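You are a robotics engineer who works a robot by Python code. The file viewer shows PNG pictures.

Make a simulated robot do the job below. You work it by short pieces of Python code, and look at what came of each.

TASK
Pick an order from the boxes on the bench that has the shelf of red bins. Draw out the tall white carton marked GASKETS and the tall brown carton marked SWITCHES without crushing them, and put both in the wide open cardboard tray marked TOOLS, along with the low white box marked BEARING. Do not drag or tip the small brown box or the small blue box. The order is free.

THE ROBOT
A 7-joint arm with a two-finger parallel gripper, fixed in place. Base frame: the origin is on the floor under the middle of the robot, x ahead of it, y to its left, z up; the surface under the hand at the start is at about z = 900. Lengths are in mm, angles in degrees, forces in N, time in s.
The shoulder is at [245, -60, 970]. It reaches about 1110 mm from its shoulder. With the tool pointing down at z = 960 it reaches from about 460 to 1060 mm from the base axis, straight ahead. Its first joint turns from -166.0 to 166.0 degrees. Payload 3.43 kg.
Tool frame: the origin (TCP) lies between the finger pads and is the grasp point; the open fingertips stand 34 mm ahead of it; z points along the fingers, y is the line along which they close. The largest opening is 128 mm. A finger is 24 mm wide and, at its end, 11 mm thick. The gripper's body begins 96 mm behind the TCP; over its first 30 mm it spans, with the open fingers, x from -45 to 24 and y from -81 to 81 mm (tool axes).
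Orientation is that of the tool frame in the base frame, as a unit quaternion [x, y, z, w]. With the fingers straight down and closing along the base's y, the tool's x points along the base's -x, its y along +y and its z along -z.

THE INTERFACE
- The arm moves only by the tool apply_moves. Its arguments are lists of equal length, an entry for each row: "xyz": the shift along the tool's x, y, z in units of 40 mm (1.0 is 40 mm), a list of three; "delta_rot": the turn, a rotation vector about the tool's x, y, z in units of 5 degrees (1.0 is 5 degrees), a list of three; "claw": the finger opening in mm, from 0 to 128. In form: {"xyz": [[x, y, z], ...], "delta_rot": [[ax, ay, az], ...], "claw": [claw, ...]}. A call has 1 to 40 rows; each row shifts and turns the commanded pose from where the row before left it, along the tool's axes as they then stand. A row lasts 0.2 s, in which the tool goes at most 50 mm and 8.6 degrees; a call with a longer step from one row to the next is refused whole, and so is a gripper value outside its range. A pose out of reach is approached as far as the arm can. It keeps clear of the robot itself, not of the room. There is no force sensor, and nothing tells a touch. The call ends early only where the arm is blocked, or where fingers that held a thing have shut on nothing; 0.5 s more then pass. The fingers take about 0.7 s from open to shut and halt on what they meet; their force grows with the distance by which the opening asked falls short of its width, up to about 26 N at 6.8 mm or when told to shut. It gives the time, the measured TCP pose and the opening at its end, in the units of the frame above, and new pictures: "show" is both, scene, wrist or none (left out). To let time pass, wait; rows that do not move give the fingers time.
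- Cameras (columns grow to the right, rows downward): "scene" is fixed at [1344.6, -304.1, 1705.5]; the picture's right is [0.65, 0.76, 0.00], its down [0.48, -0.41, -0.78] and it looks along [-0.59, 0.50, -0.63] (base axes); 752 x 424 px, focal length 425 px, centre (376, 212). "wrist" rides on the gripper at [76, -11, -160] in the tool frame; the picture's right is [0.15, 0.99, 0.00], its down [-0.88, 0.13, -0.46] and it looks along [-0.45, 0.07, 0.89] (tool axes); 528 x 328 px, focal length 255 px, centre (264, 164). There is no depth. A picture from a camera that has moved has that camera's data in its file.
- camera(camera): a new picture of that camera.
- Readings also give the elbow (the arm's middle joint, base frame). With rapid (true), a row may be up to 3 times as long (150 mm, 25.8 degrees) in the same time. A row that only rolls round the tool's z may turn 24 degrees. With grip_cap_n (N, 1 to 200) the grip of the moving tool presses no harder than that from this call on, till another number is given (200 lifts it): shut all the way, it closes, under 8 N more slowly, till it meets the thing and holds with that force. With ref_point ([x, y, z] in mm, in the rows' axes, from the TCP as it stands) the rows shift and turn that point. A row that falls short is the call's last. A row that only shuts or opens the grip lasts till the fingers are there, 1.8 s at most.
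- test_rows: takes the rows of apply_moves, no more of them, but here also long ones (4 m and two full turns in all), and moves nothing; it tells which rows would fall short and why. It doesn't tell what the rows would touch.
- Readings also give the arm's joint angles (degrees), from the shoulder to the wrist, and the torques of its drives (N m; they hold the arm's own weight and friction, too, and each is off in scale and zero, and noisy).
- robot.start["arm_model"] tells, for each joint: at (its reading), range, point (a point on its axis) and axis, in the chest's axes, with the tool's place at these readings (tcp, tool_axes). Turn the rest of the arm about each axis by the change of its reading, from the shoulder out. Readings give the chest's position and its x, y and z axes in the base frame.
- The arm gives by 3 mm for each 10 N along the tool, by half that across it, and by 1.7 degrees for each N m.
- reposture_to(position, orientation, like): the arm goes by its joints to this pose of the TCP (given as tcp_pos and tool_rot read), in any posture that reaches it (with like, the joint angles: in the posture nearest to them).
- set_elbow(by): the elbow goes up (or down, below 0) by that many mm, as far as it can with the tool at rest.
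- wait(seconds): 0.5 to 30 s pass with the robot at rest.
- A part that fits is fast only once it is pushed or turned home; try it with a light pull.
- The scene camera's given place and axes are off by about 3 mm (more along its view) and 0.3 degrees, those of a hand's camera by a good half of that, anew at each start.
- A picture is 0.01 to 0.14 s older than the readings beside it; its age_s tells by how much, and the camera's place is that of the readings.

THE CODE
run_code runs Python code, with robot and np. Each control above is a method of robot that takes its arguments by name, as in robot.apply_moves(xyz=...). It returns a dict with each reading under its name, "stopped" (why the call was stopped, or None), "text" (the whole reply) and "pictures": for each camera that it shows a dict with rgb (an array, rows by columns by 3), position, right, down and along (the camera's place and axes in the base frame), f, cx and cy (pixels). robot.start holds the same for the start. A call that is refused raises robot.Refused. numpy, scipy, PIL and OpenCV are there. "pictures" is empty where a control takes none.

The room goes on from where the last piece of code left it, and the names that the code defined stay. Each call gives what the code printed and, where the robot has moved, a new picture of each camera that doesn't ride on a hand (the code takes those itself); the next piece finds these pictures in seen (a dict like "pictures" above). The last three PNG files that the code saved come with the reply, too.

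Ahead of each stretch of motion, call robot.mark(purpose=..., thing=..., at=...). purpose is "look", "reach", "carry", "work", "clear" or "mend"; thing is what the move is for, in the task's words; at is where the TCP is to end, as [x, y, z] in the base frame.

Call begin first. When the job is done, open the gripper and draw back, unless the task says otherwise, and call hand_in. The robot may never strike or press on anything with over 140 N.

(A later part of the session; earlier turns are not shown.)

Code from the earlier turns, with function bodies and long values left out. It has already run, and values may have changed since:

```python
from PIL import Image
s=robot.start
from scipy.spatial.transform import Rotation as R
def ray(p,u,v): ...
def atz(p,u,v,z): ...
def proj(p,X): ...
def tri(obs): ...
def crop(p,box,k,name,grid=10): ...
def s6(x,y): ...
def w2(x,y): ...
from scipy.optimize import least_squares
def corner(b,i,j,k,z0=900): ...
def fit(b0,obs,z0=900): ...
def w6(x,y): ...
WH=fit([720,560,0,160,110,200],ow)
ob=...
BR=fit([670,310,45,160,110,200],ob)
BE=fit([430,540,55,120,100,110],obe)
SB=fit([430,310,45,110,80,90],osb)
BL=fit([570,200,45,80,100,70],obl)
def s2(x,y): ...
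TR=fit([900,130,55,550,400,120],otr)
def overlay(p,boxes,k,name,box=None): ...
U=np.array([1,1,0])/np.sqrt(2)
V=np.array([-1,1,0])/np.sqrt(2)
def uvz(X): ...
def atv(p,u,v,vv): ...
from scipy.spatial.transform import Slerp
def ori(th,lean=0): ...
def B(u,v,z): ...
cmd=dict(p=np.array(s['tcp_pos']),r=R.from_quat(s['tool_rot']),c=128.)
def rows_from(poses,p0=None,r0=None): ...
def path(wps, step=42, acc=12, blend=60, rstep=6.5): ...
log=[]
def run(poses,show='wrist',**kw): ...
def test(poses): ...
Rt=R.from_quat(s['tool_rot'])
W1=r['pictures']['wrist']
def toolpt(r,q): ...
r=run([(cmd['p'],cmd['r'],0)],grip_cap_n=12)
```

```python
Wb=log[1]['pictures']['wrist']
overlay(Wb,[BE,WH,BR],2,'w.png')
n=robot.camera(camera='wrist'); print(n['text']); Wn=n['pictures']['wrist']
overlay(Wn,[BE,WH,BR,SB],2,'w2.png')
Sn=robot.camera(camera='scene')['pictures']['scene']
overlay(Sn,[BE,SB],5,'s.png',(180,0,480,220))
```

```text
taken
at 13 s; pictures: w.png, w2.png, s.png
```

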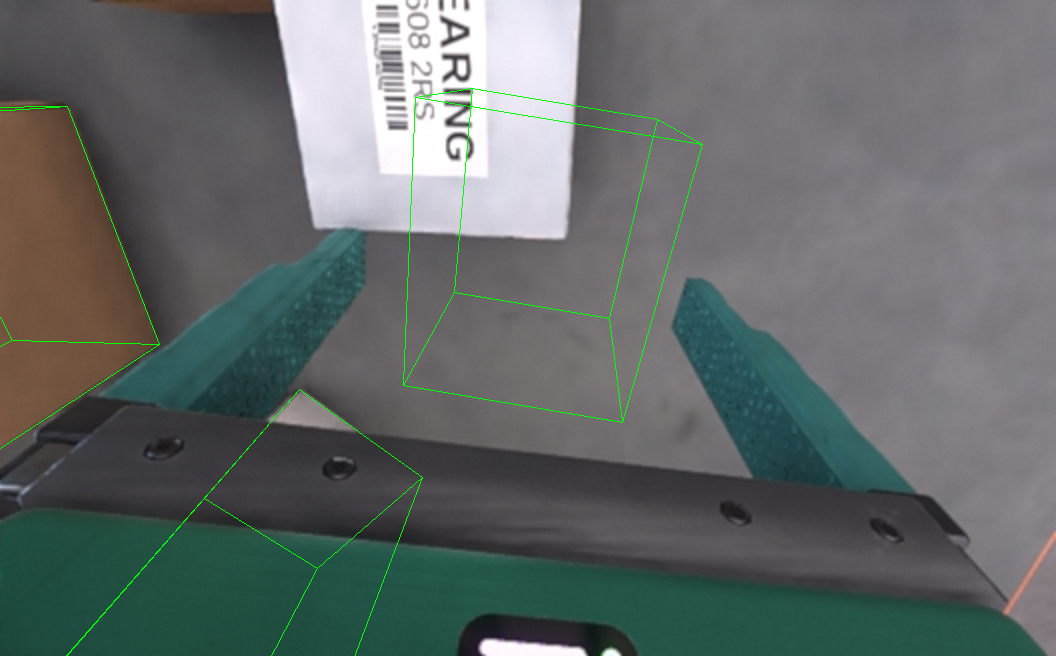

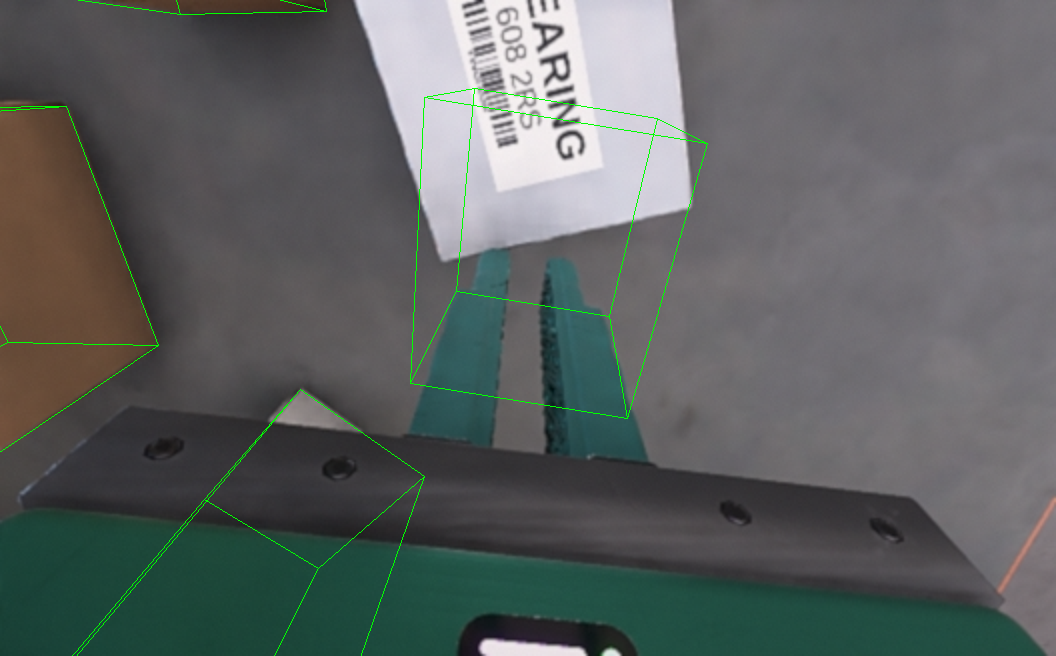

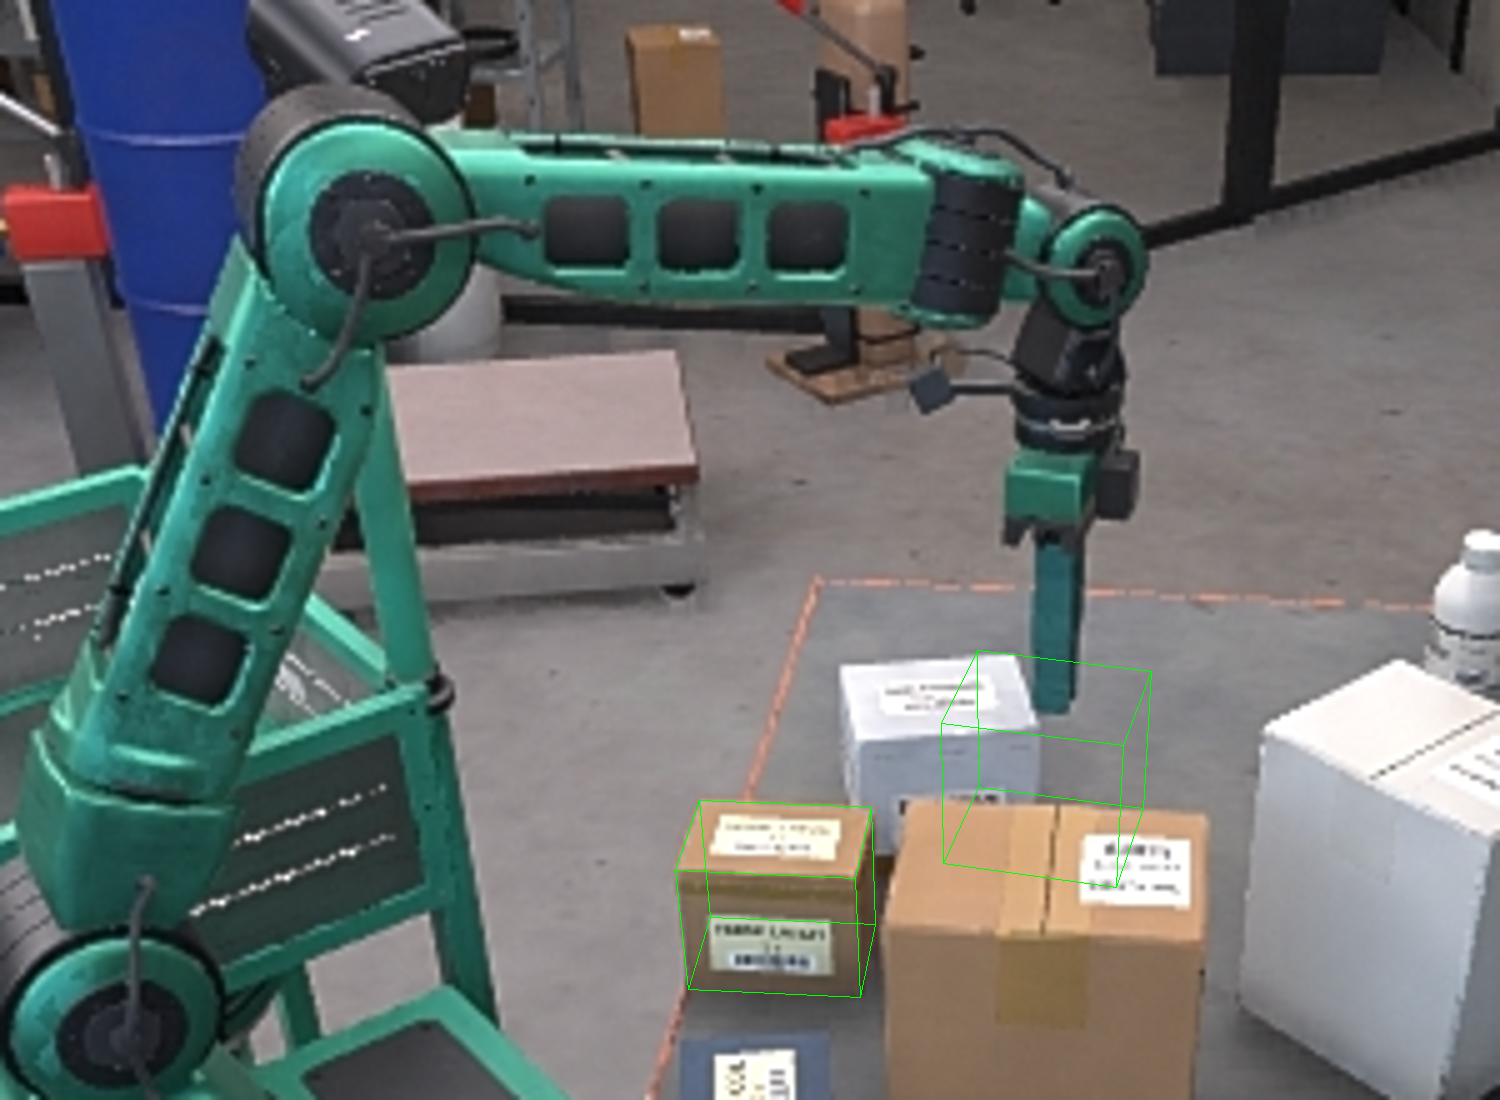

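```python
def fit3(b0,obs,z0=900):
    def f(q): return np.concatenate([proj(p,corner(np.r_[q,b0[3:6]],*ijk,z0))-[u,v] for ijk,(p,u,v) in obs])
    r=least_squares(f,b0[:3]); print(r.x.round(1),'res',r.fun.round(1)); return np.r_[r.x,b0[3:6]]
s5=lambda x,y:(Sn,180+x/5,y/5)
BE2=fit3(BE,[((1,-1,1),(Wn,443/2,261/2)),((1,1,1),(Wn,691/2,207/2)),((-1,1,1),s5(839,664)),((1,1,1),s5(1015,655)),((1,-1,1),s5(1040,730)),((-1,-1,1),s5(857,739))])
print(uvz(corner(BE2,0,0,1)),[uvz(corner(BE2,i,j,1))[:2] for i,j in [(-1,-1),(1,-1),(1,1),(-1,1)]])
o=ori(BE2[2]); c=corner(BE2,0,0,1)
print('finger corners',[uvz(c+o.apply(q))[:2] for q in [(12,-81,0),(-12,-81,0)]])
sv=dict(cmd); cmd.update(p=np.array([426.,534,1075]),r=ori(36.1),c=128)
print({k:np.round(v,3).tolist() for k,v in rows_from(path([([426.5,534,965],ori(36.1),128)],step=30,acc=10)).items()})
cmd.update(p=np.array(log[1]['tcp_pos']),r=R.from_quat(log[1]['tool_rot']),c=14)
print(log[1]['tool_rot'])
```

```text
[376.  476.5  58.2] res [-1.7  1.2  1.6  0.3 -0.8  0.4 -0.9 -0.4 -1.  -0.6 -1.4  0.4]
[ 603.   71. 1009.] [array([556.,   8.]), array([673.,  36.]), array([650., 134.]), array([533., 106.])]
finger corners [array([610., -11.]), array([633.,  -5.])]
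{'xyz': [[-0.0, -0.0, 0.131], [-0.001, -0.001, 0.349], [-0.002, -0.002, 0.567], [-0.002, -0.002, 0.655], [-0.002, -0.002, 0.567], [-0.001, -0.001, 0.349], [-0.0, -0.0, 0.131]], 'delta_rot': [[0.0, 0.0, -0.0], [0.0, 0.0, 0.0], [0.0, 0.0, 0.0], [0.0, 0.0, 0.0], [0.0, 0.0, 0.0], [0.0, 0.0, 0.0], [0.0, 0.0, 0.0]], 'claw': [128.0, 128.0, 128.0, 128.0, 128.0, 128.0, 128.0]}
[-0.308, 0.951, -0.04, 0.015]
at 13 s; pictures: none, as the robot has not moved
```

```python
def run(poses,show='wrist',**kw):
    r=robot.apply_moves(**rows_from(poses),show=show,**kw)
    cmd.update(p=np.array(poses[-1][0],float),r=poses[-1][1],c=poses[-1][2]); log.append(r)
    print('\n'.join(l for l in r['text'].split('\n') if not l.startswith(('chest','joints allow'))))
    print('err',(np.array(r['tcp_pos'])-cmd['p']).round(1),np.degrees((R.from_quat(r['tool_rot'])*cmd['r'].inv()).as_rotvec()).round(2))
    if 'wrist' in r['pictures']: Image.fromarray(r['pictures']['wrist']['rgb']).resize((1056,656),Image.LANCZOS).save('w.png')
    if r['stopped']:
        cmd.update(p=np.array(r['tcp_pos']),r=R.from_quat(r['tool_rot'])); raise RuntimeError(r['stopped'])
    return r
robot.mark(purpose='mend',thing='low white box marked BEARING',at=[376,476.5,1080])
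r=run(path([([427,533.5,1085],ori(36),14),([376,476.5,1080],ori(58),128)],step=25,acc=8,blend=22))
W2=r['pictures']['wrist']
overlay(W2,[BE2,SB,BR],3,'w.png')
```

```text
time_s: 15.1
tcp_pos: [376.1, 475.9, 1077.2]
tool_rot: [-0.485, 0.874, 0.015, -0.001]
gripper_width: 128.3
joint angles: [-83.4, 13.1, -8.9, 93.0, -8.5, 72.5, 24.8]
joint torques: [1.49, -21.56, -2.43, -10.96, -0.11, -0.06, 0.09]
elbow: [268.5, 80.9, 1404.4]
err [ 0.1 -0.6 -2.8] [1.45 0.93 0.05]
at 15 s; pictures: scene, w.png
```

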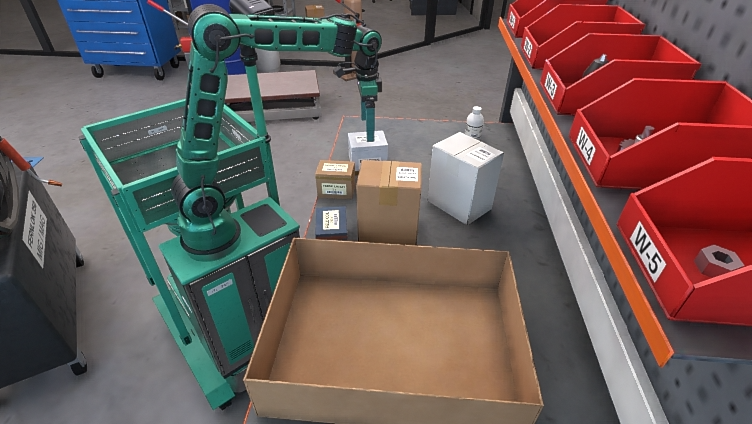

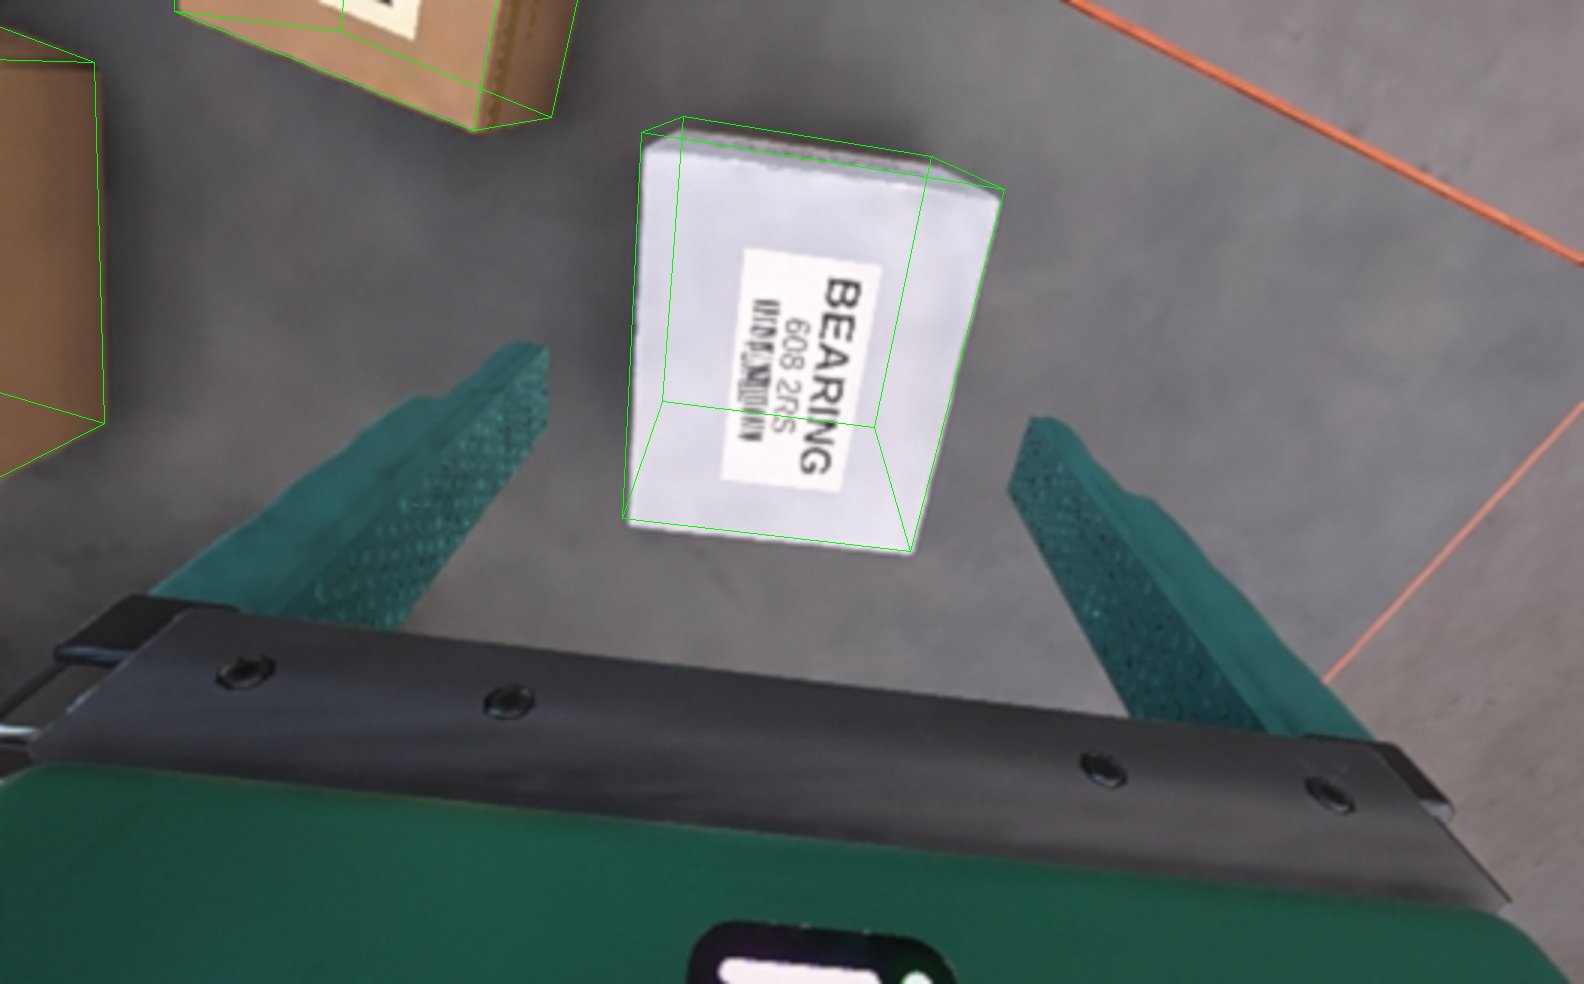

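```python
def sync(r): cmd.update(p=np.array(r['tcp_pos']),r=R.from_quat(r['tool_rot']))
sync(r)
import cv2
def unchanged(Wp):
    Wq=robot.camera(camera='wrist')['pictures']['wrist']
    a=cv2.GaussianBlur(Wp['rgb'].astype(np.float32),(0,0),1.5); b=cv2.GaussianBlur(Wq['rgb'].astype(np.float32),(0,0),1.5)
    n=int((np.abs(a-b*a.mean()/b.mean()).max(2)>35).sum()); print('changed px',n); return n<300
w3=lambda W,x,y:(W,x/3,y/3)
BE3=fit3(BE2,[((-1,-1,1),w3(W2,644,148)),((1,-1,1),w3(W2,626,526)),((1,1,1),w3(W2,913,556)),((-1,1,1),w3(W2,1003,200))])
assert unchanged(W2)
g=[BE3[0],BE3[1],965]
robot.mark(purpose='reach',thing='low white box marked BEARING',at=g)
r=run(path([([BE3[0],BE3[1],1050],ori(BE3[2]),128),(g,ori(BE3[2]),128)],step=25,acc=8))
```

```text
[376.8 479.5  58.6] res [-0.3 -0.5  0.1  0.5 -0.   0.5  0.2 -0.1]
changed px 0
time_s: 17.0
tcp_pos: [377.1, 478.2, 966.4]
tool_rot: [-0.488, 0.873, -0.001, 0.001]
gripper_width: 128.3
joint angles: [-87.0, 18.6, -12.4, 101.9, -6.0, 59.7, 22.1]
joint torques: [1.56, -23.62, -3.11, -9.82, 0.01, -0.01, -0.03]
elbow: [263.1, 122.8, 1386.4]
err [ 0.3 -1.3  1.4] [-0.04 -0.16 -0.2 ]
at 17 s; pictures: scene, w.png
```

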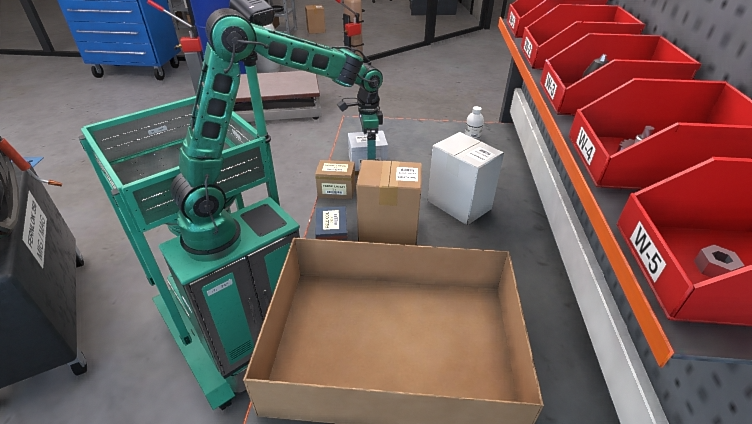

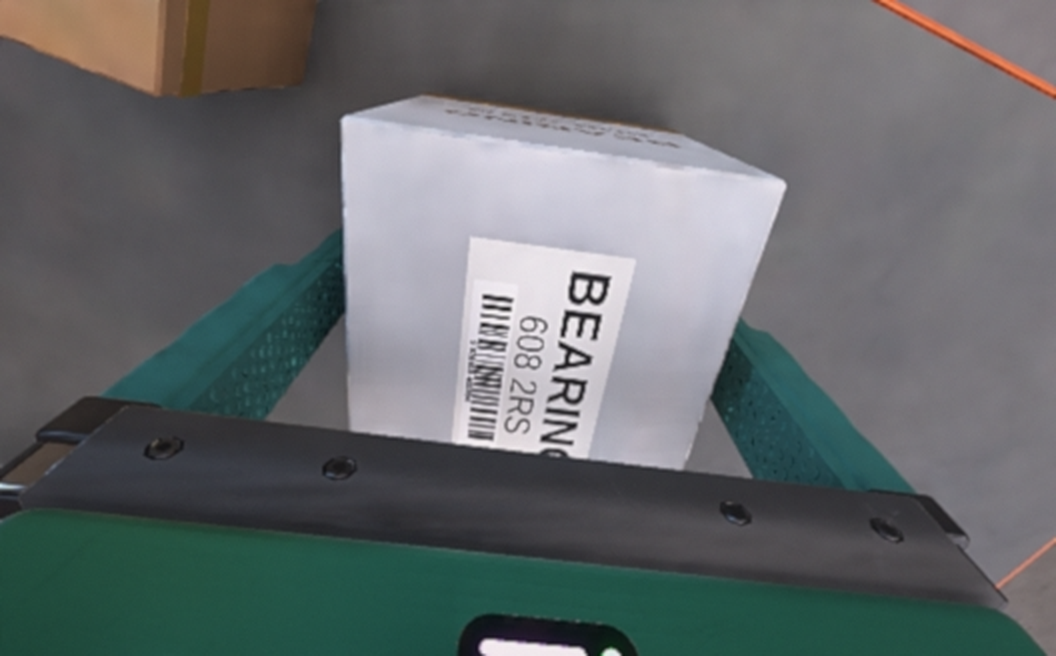

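```python
r=run([(cmd['p'],cmd['r'],0)],grip_cap_n=12); Ga=r
assert 92<r['gripper_width']<104
robot.mark(purpose='carry',thing='low white box marked BEARING',at=B(620,-705,970).round().tolist())
r=run(path([(cmd['p']+[0,0,30],cmd['r'],0)],step=20,acc=7)); Gb=r
Image.fromarray(np.hstack([Ga['pictures']['wrist']['rgb'],Gb['pictures']['wrist']['rgb']])).resize((1584,492),Image.LANCZOS).save('w.png')
```

```text
time_s: 19.4
tcp_pos: [377.6, 478.1, 966.4]
tool_rot: [-0.489, 0.872, 0.001, 0.0]
gripper_width: 98.8
joint angles: [-86.7, 18.4, -12.2, 102.1, -6.3, 59.4, 22.0]
joint torques: [-0.23, -23.64, -3.39, -10.76, 0.08, -0.11, 0.06]
elbow: [263.9, 124.3, 1390.3]
err [ 0.8 -1.4  1.4] [ 0.1   0.06 -0.04]
time_s: 20.5
tcp_pos: [377.6, 477.7, 997.1]
tool_rot: [-0.49, 0.872, -0.001, 0.0]
gripper_width: 98.9
joint angles: [-86.6, 16.9, -11.9, 99.7, -5.9, 63.4, 21.9]
joint torques: [1.34, -25.08, -2.78, -11.88, -0.17, -0.08, 0.07]
elbow: [265.6, 109.1, 1395.7]
err [ 0.8 -1.8  2.1] [-0.1  -0.06  0.06]
at 20 s; pictures: scene, w.png
```

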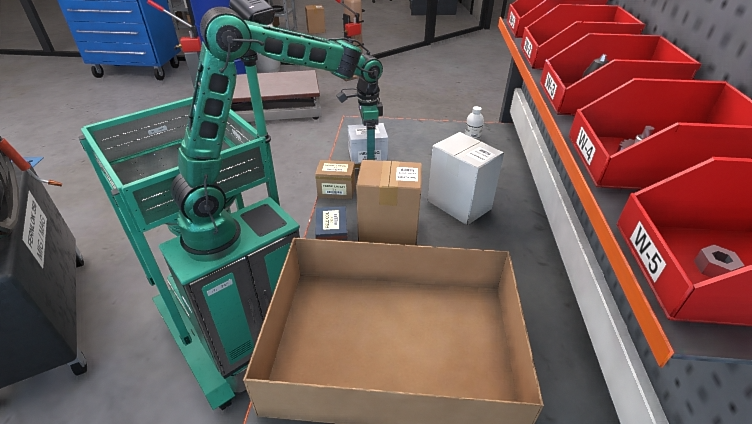

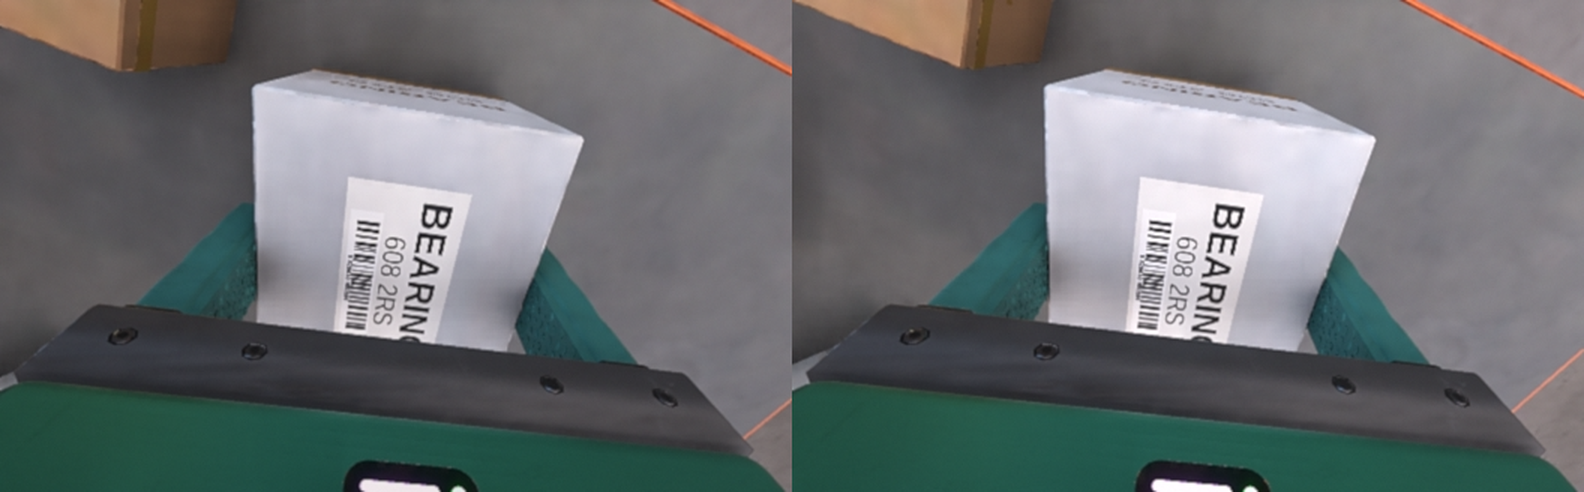

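```python
p=cmd['p']
ps=path([([p[0],p[1],1205],ori(56),0),(B(600,-400,1205),ori(46),0),(B(600,-708,1160),ori(44.6),0),(B(600,-708,982),ori(44.6),0)],step=40,acc=9,blend=90)
print(len(ps)); test(ps)
r=run(ps)
W3=r['pictures']['wrist']; overlay(W3,[TR],2,'w.png')
```

```text
34
every row is in reach
time_s: 28.1
tcp_pos: [926.2, -77.4, 986.1]
tool_rot: [-0.377, 0.926, -0.002, 0.001]
gripper_width: 98.9
joint angles: [-6.8, 32.6, -19.4, 76.1, -30.3, 69.3, -25.2]
joint torques: [1.33, -34.41, -4.4, -12.36, -0.15, -0.02, 0.07]
elbow: [520.7, -43.7, 1335.7]
err [ 1.3 -1.   4.1] [-0.17 -0.19 -0.29]
at 28 s; pictures: scene, w.png
```

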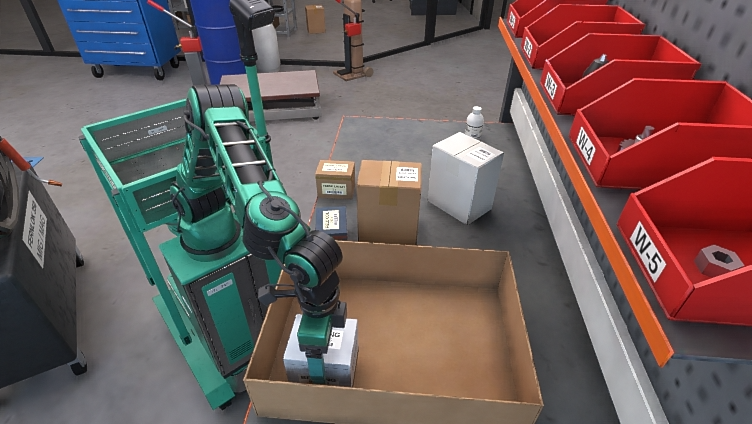

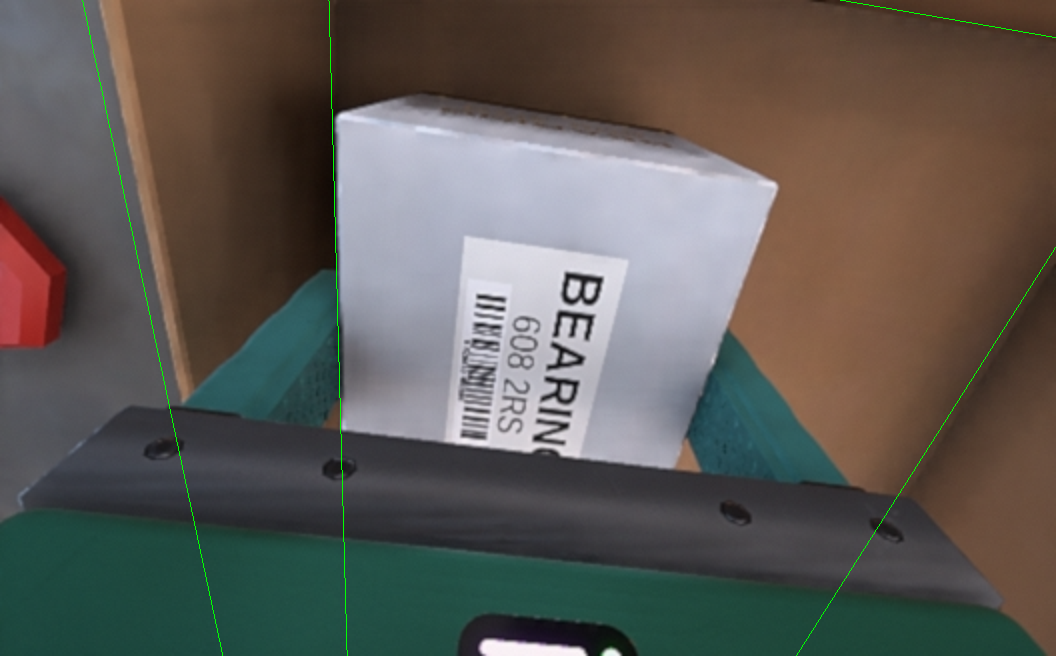

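```python
sync(r)
r=run(path([(cmd['p']+[0,0,-17.5],cmd['r'],0)],step=8,acc=5))
```

```text
time_s: 29.3
tcp_pos: [926.9, -77.9, 970.5]
tool_rot: [-0.377, 0.926, 0.0, -0.001]
gripper_width: 98.9
joint angles: [-8.6, 33.7, -22.9, 77.2, -33.7, 66.9, -23.4]
joint torques: [1.36, -30.89, -3.91, -9.2, -0.25, 0.57, -0.03]
elbow: [528.7, -34.0, 1327.6]
err [ 0.7 -0.5  1.9] [ 0.13  0.3  -0.  ]
at 29 s; pictures: scene, w.png
```

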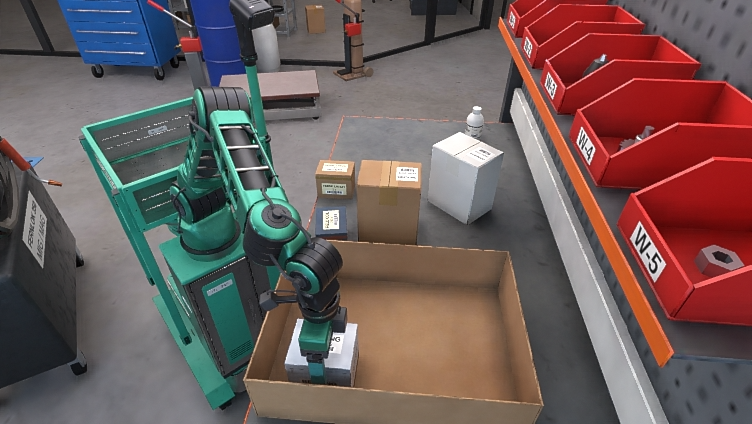

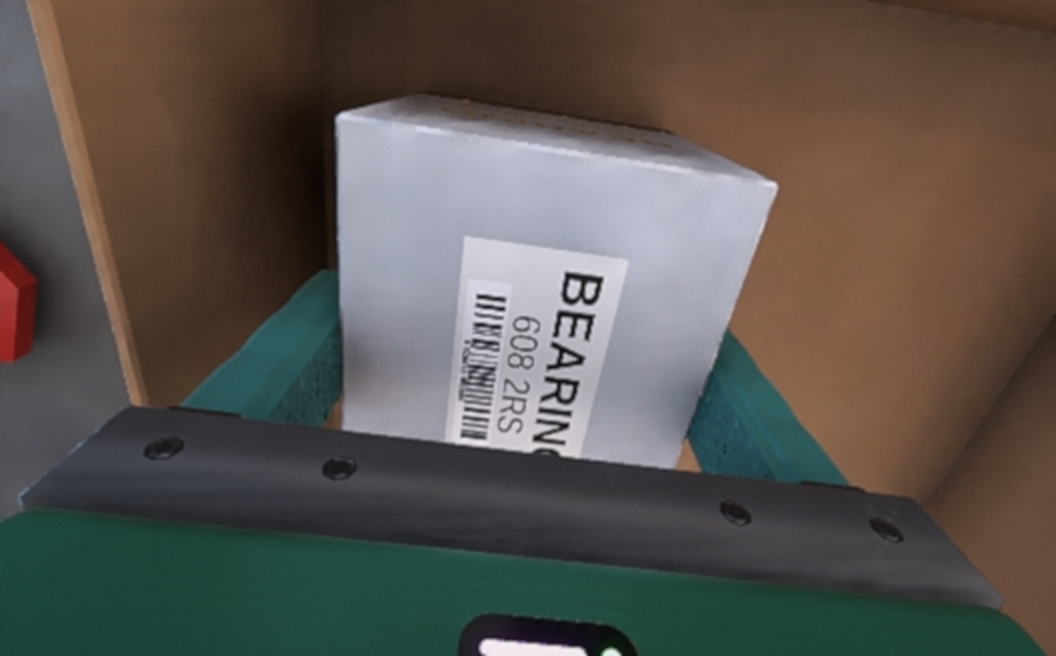

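```python
p=cmd['p'].copy()
robot.mark(purpose='clear',thing='low white box marked BEARING',at=[p[0],p[1],1090])
r=run([(p,cmd['r'],117)],show='none')
ps=path([([p[0],p[1],1150],cmd['r'],117),(B(665,-430,1185),ori(45.2),128),([BR[0],BR[1],1168],ori(45.2),128)],step=42,acc=11,blend=70)
robot.mark(purpose='reach',thing='tall brown carton marked SWITCHES',at=[BR[0],BR[1],1050])
r=run(ps)
W4=r['pictures']['wrist']; overlay(W4,[BR,BL,WH],3,'w.png')
```

```text
time_s: 30.0
tcp_pos: [926.9, -76.9, 968.5]
tool_rot: [-0.381, 0.925, 0.001, 0.0]
gripper_width: 117.3
joint angles: [-8.6, 33.8, -22.9, 77.3, -33.9, 66.7, -23.8]
joint torques: [1.48, -30.77, -4.54, -10.47, -0.18, 0.04, 0.09]
elbow: [528.7, -34.0, 1327.6]
err [ 0.7  0.5 -0.1] [0.27 0.24 0.47]
time_s: 34.4
tcp_pos: [673.7, 308.7, 1168.6]
tool_rot: [-0.387, 0.922, 0.002, 0.001]
gripper_width: 128.2
joint angles: [-42.8, 13.8, -4.5, 78.4, -17.0, 87.1, 9.9]
joint torques: [1.66, -23.18, -1.93, -10.78, -0.05, -0.12, 0.01]
elbow: [355.6, 40.9, 1403.2]
err [-2.9 -1.3  0.6] [ 0.26 -0.02  0.34]
at 34 s; pictures: scene, w.png
```

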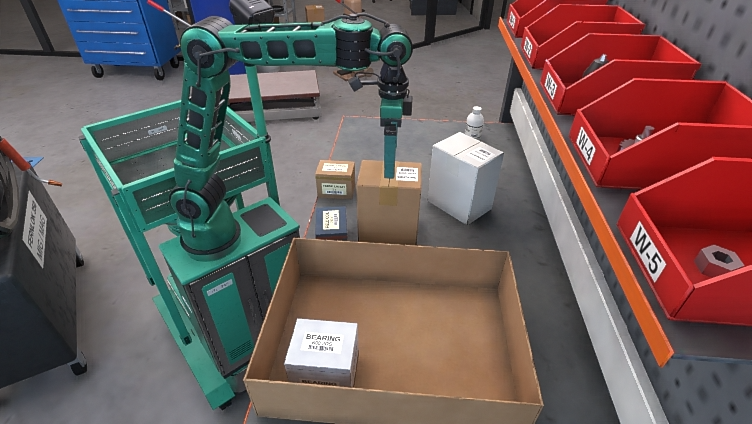

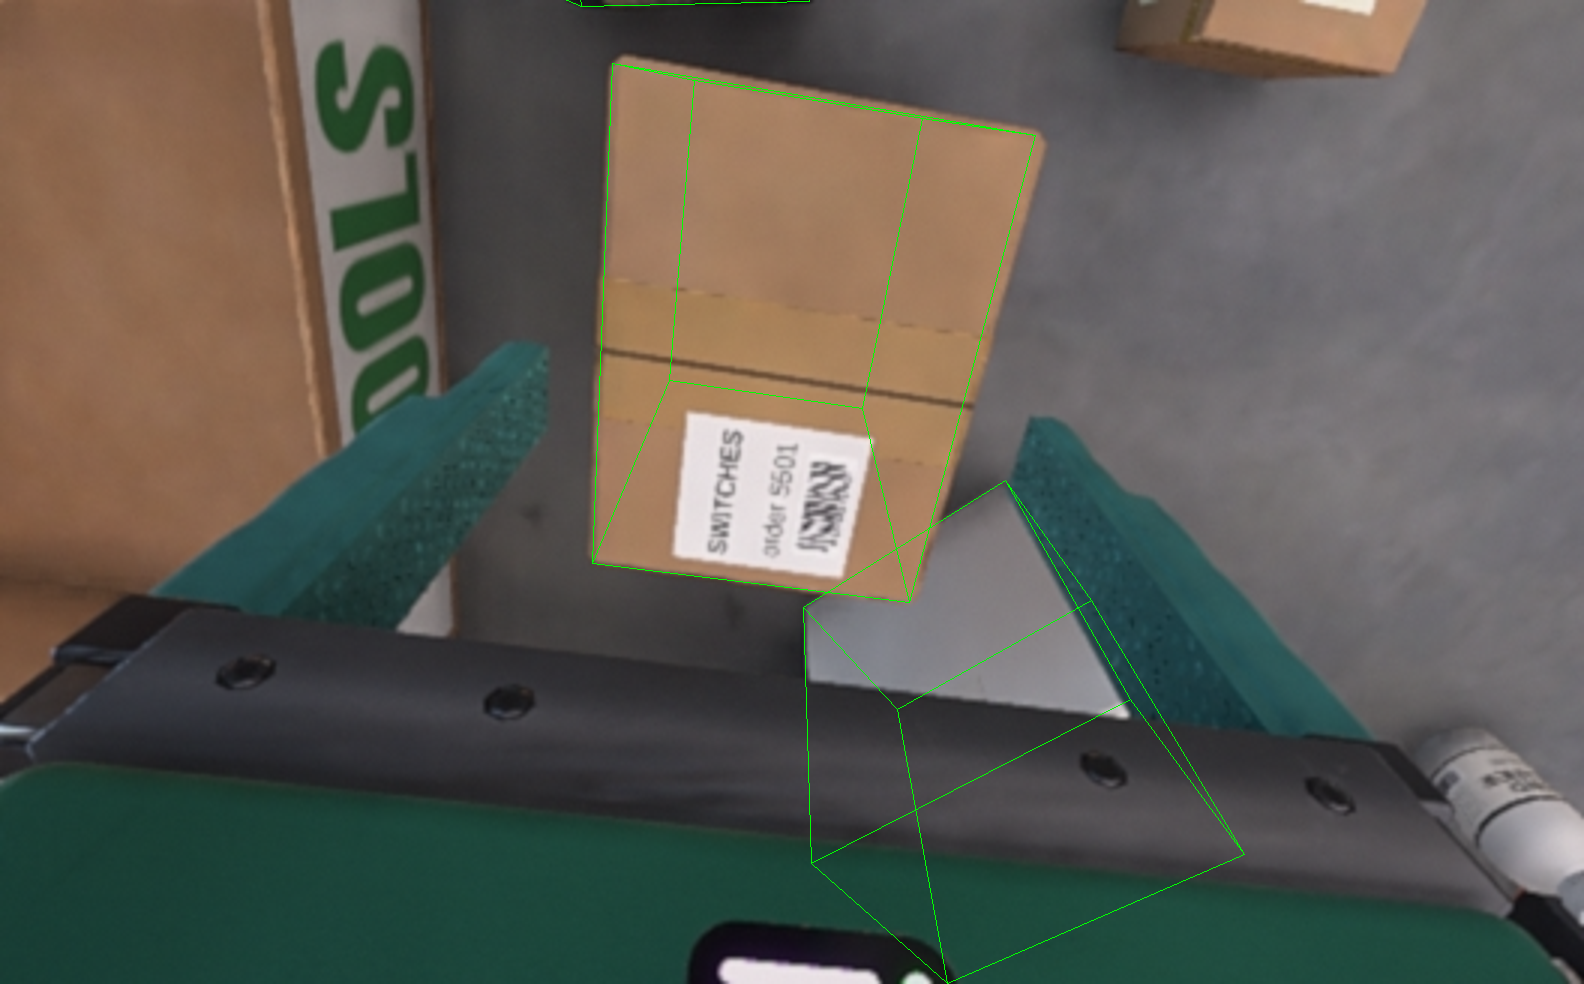

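```python
from scipy.ndimage import map_coordinates
def rect(p,b,k=5,m=20,name='w.png',z=None):
    L,Wd=b[3]/2+m,b[4]/2+m
    a=np.arange(-L,L,1/k); c=np.arange(-Wd,Wd,1/k); A,Cc=np.meshgrid(a,c,indexing='ij')
    t=np.radians(b[2]); X=np.stack([b[0]+A*np.cos(t)-Cc*np.sin(t),b[1]+A*np.sin(t)+Cc*np.cos(t),np.full_like(A,z or 900+b[5])],-1)
    uv=proj(p,X.reshape(-1,3))
    im=np.stack([map_coordinates(p['rgb'][...,i].astype(float),[uv[:,1]-.5,uv[:,0]-.5],order=3).reshape(A.shape) for i in range(3)],-1)
    Image.fromarray(im.clip(0,255).astype(np.uint8)).save(name)
    for aa in (-60,-30,-8,8,30,60):
        i=np.abs(a-aa)<5; pr=im[i].mean(0); gq=np.linalg.norm(np.gradient(pr,axis=0),axis=1)
        l=c[np.argmax(gq*(abs(c+b[4]/2)<8))]; rr=c[np.argmax(gq*(abs(c-b[4]/2)<8))]; print(aa,round(l,1),round(rr,1),'mid',round((l+rr)/2,1),'w',round(rr-l,1))
    pr=im[:,abs(c+35)<10].mean(1); gq=np.linalg.norm(np.gradient(pr,axis=0),axis=1)
    print('ends',a[np.argmax(gq*(abs(a+b[3]/2)<6))].round(1),a[np.argmax(gq*(abs(a-b[3]/2)<6))].round(1))
rect(W4,BR)
BRb=fit(BR,ob+[((-1,-1,1),w3(W4,613,54)),((1,-1,1),w3(W4,591,566)),((1,1,1),w3(W4,917,605)),((-1,1,1),w3(W4,1049,130))])
crop(W4,(160,100,370,180),7,'w2.png')
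```

```text
-60 -58.2 61.0 mid 1.4 w 119.2
-30 -58.4 60.8 mid 1.2 w 119.2
-8 -59.2 61.0 mid 0.9 w 120.2
8 -59.4 61.0 mid 0.8 w 120.4
30 -58.8 60.4 mid 0.8 w 119.2
60 -59.0 58.0 mid -0.5 w 117.0
ends -80.6 78.0
[675.3 310.4  45.1 159.2 117.9 198.5] res [-1.   0.1  0.1 -0.2 -0.4 -0.8 -1.2 -0.4  1.  -0.4  1.3  0.6 -0.1  0.2
  0.2 -0.5 -0.3  0.1 -0.5  0.2]
at 34 s; pictures: w.png, w2.png
```

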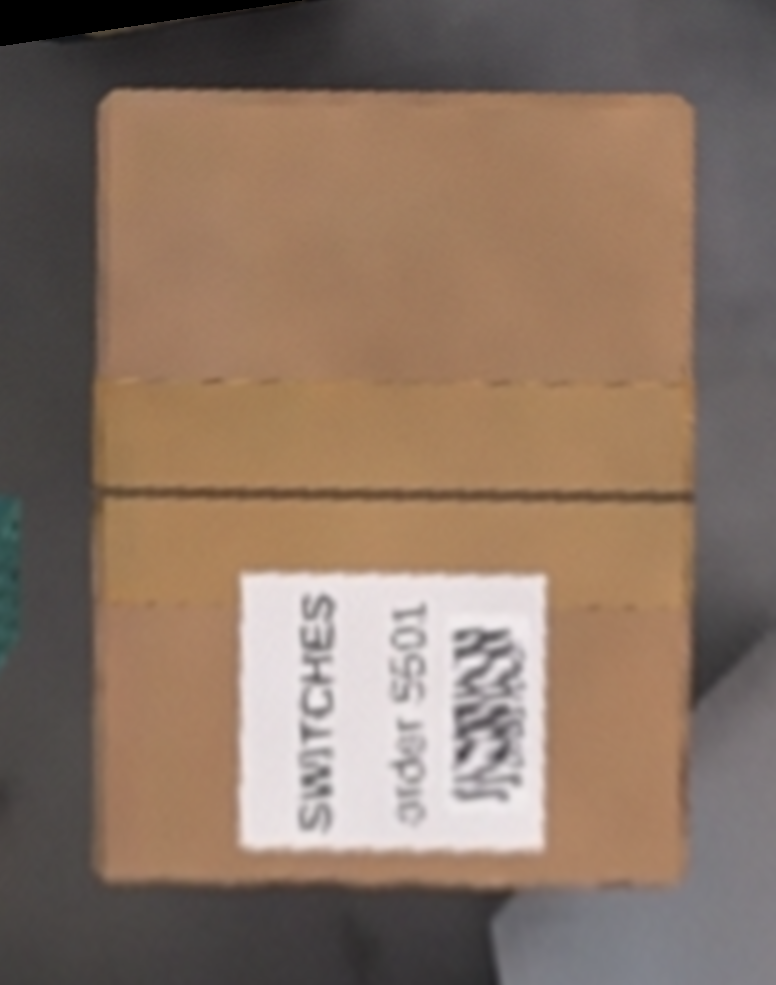

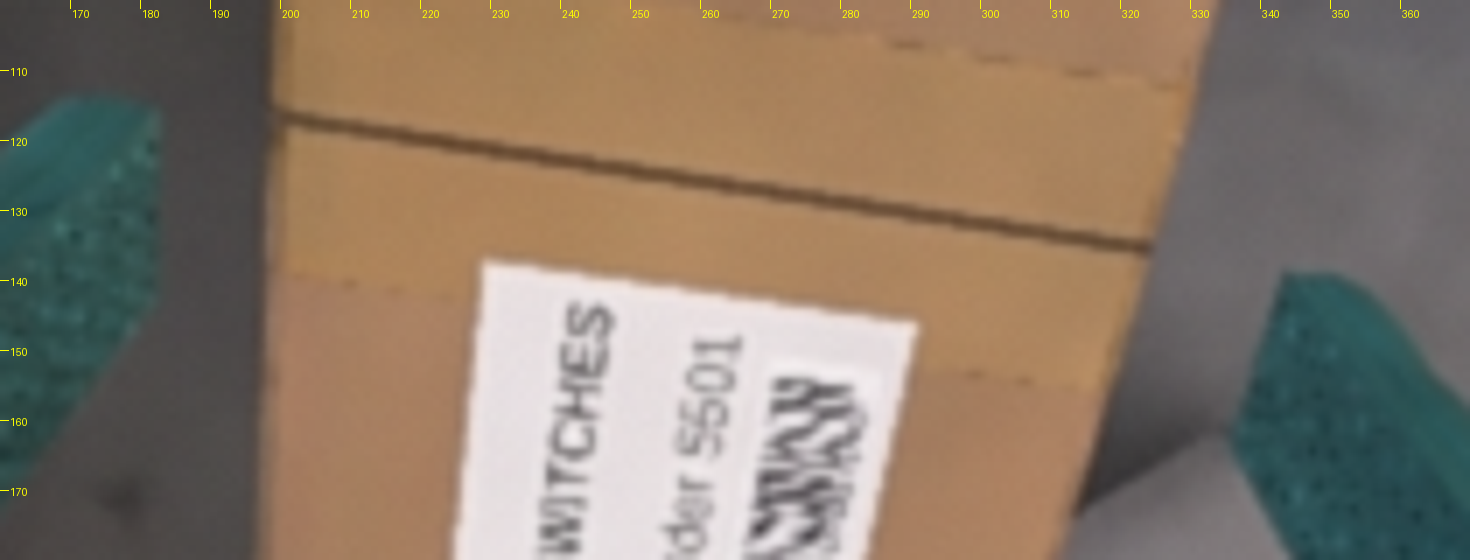

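```python
BR2=np.array([674.8,310.0,44.7,159,119,198.5])
assert unchanged(W4)
sync(r)
r=run(path([([BR2[0],BR2[1],1137],ori(BR2[2]),128)],step=14,acc=7))
W5=r['pictures']['wrist']; rect(W5,BR2,name='w2.png')
print('tip mid in box frame',ori(BR2[2]).inv().apply(toolpt(r,[0,0,34])-corner(BR2,0,0,1)).round(1))
```

```text
changed px 0
time_s: 35.7
tcp_pos: [676.0, 309.2, 1137.5]
tool_rot: [-0.379, 0.925, 0.001, 0.0]
gripper_width: 128.2
joint angles: [-47.0, 14.0, -9.6, 82.5, -15.5, 82.8, 8.6]
joint torques: [1.93, -22.67, -2.53, -11.1, -0.16, -0.01, 0.03]
elbow: [354.1, 41.3, 1400.9]
err [ 1.2 -0.8  0.5] [ 0.11  0.04 -0.14]
-60 -60.1 58.1 mid -1.0 w 118.2
-30 -60.1 58.1 mid -1.0 w 118.2
-8 -58.3 56.7 mid -0.8 w 115.0
8 -58.1 56.9 mid -0.6 w 115.0
30 -59.9 58.5 mid -0.7 w 118.4
60 -59.9 58.3 mid -0.8 w 118.2
ends -78.5 79.1
tip mid in box frame [-0.3 -1.3 -5. ]
at 36 s; pictures: scene, w.png, w2.png
```

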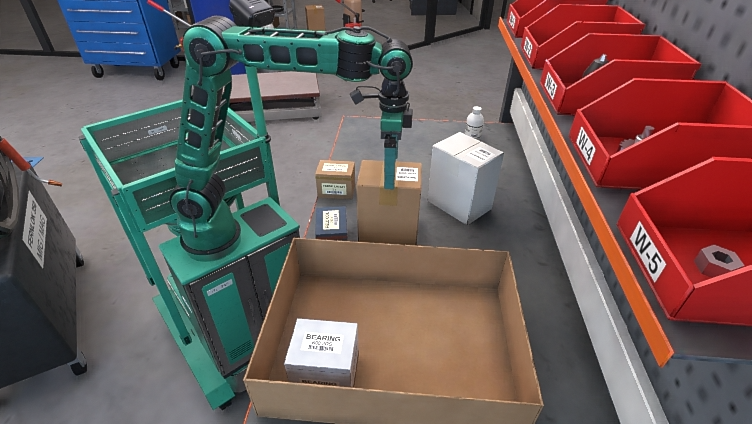

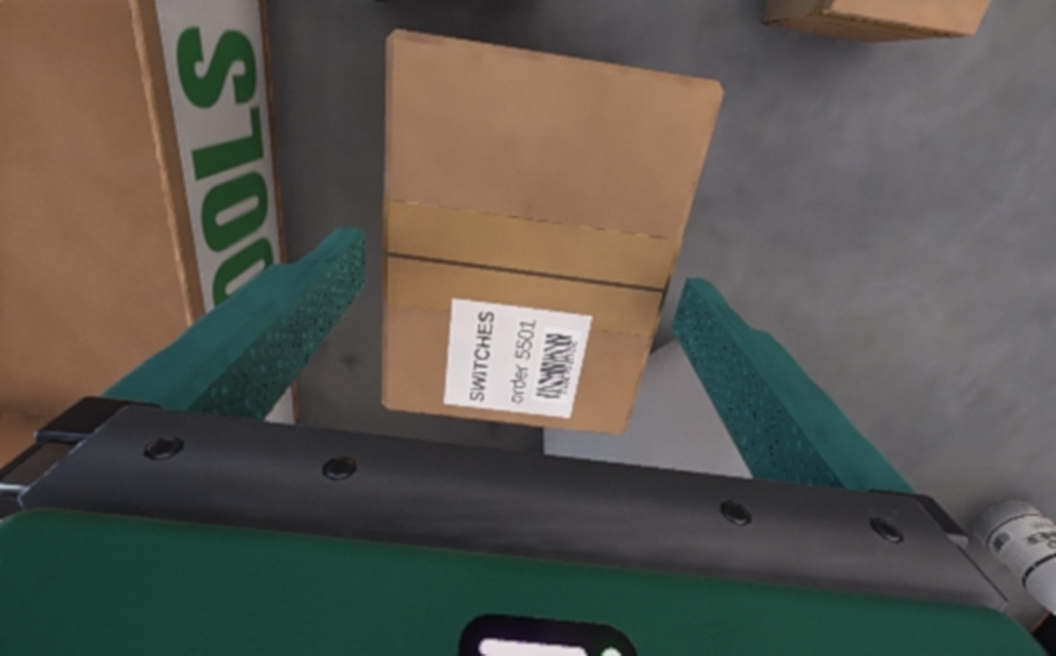

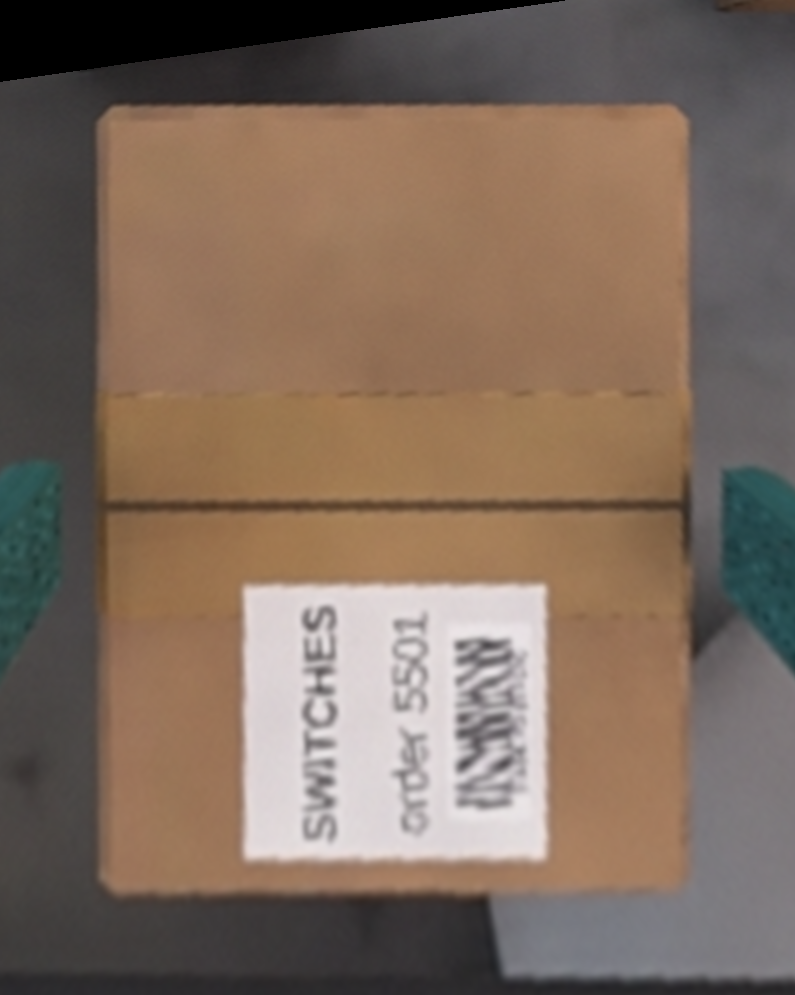

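```python
assert unchanged(W5)
r=run(path([(cmd['p']+[-0.3,0.3,-85],cmd['r'],128)],step=18,acc=7)); G0=r
Image.fromarray(r['pictures']['wrist']['rgb']).resize((1056,656),Image.LANCZOS).save('w0.png')
assert np.linalg.norm(np.array(r['tcp_pos'])-cmd['p'])<4
r=run([(cmd['p'],cmd['r'],0)],grip_cap_n=8); Ga=r
```

```text
changed px 0
time_s: 37.6
tcp_pos: [675.1, 310.3, 1051.3]
tool_rot: [-0.379, 0.925, 0.001, 0.0]
gripper_width: 128.2
joint angles: [-52.1, 15.4, -14.8, 93.2, -10.7, 70.9, 3.4]
joint torques: [1.7, -22.77, -3.21, -11.3, -0.13, -0.07, 0.05]
elbow: [350.7, 58.1, 1400.5]
err [ 0.6  0.  -0.7] [ 0.11  0.04 -0.14]
time_s: 38.9
tcp_pos: [674.7, 311.2, 1052.2]
tool_rot: [-0.38, 0.925, 0.0, -0.002]
gripper_width: 119.2
joint angles: [-52.2, 15.4, -14.8, 93.2, -10.6, 71.0, 3.4]
joint torques: [2.58, -22.74, -3.42, -11.2, 0.04, 0.05, 0.06]
elbow: [351.8, 61.7, 1396.9]
err [0.2 0.9 0.2] [-0.09  0.21 -0.03]
at 39 s; pictures: scene, w0.png, w.png
```

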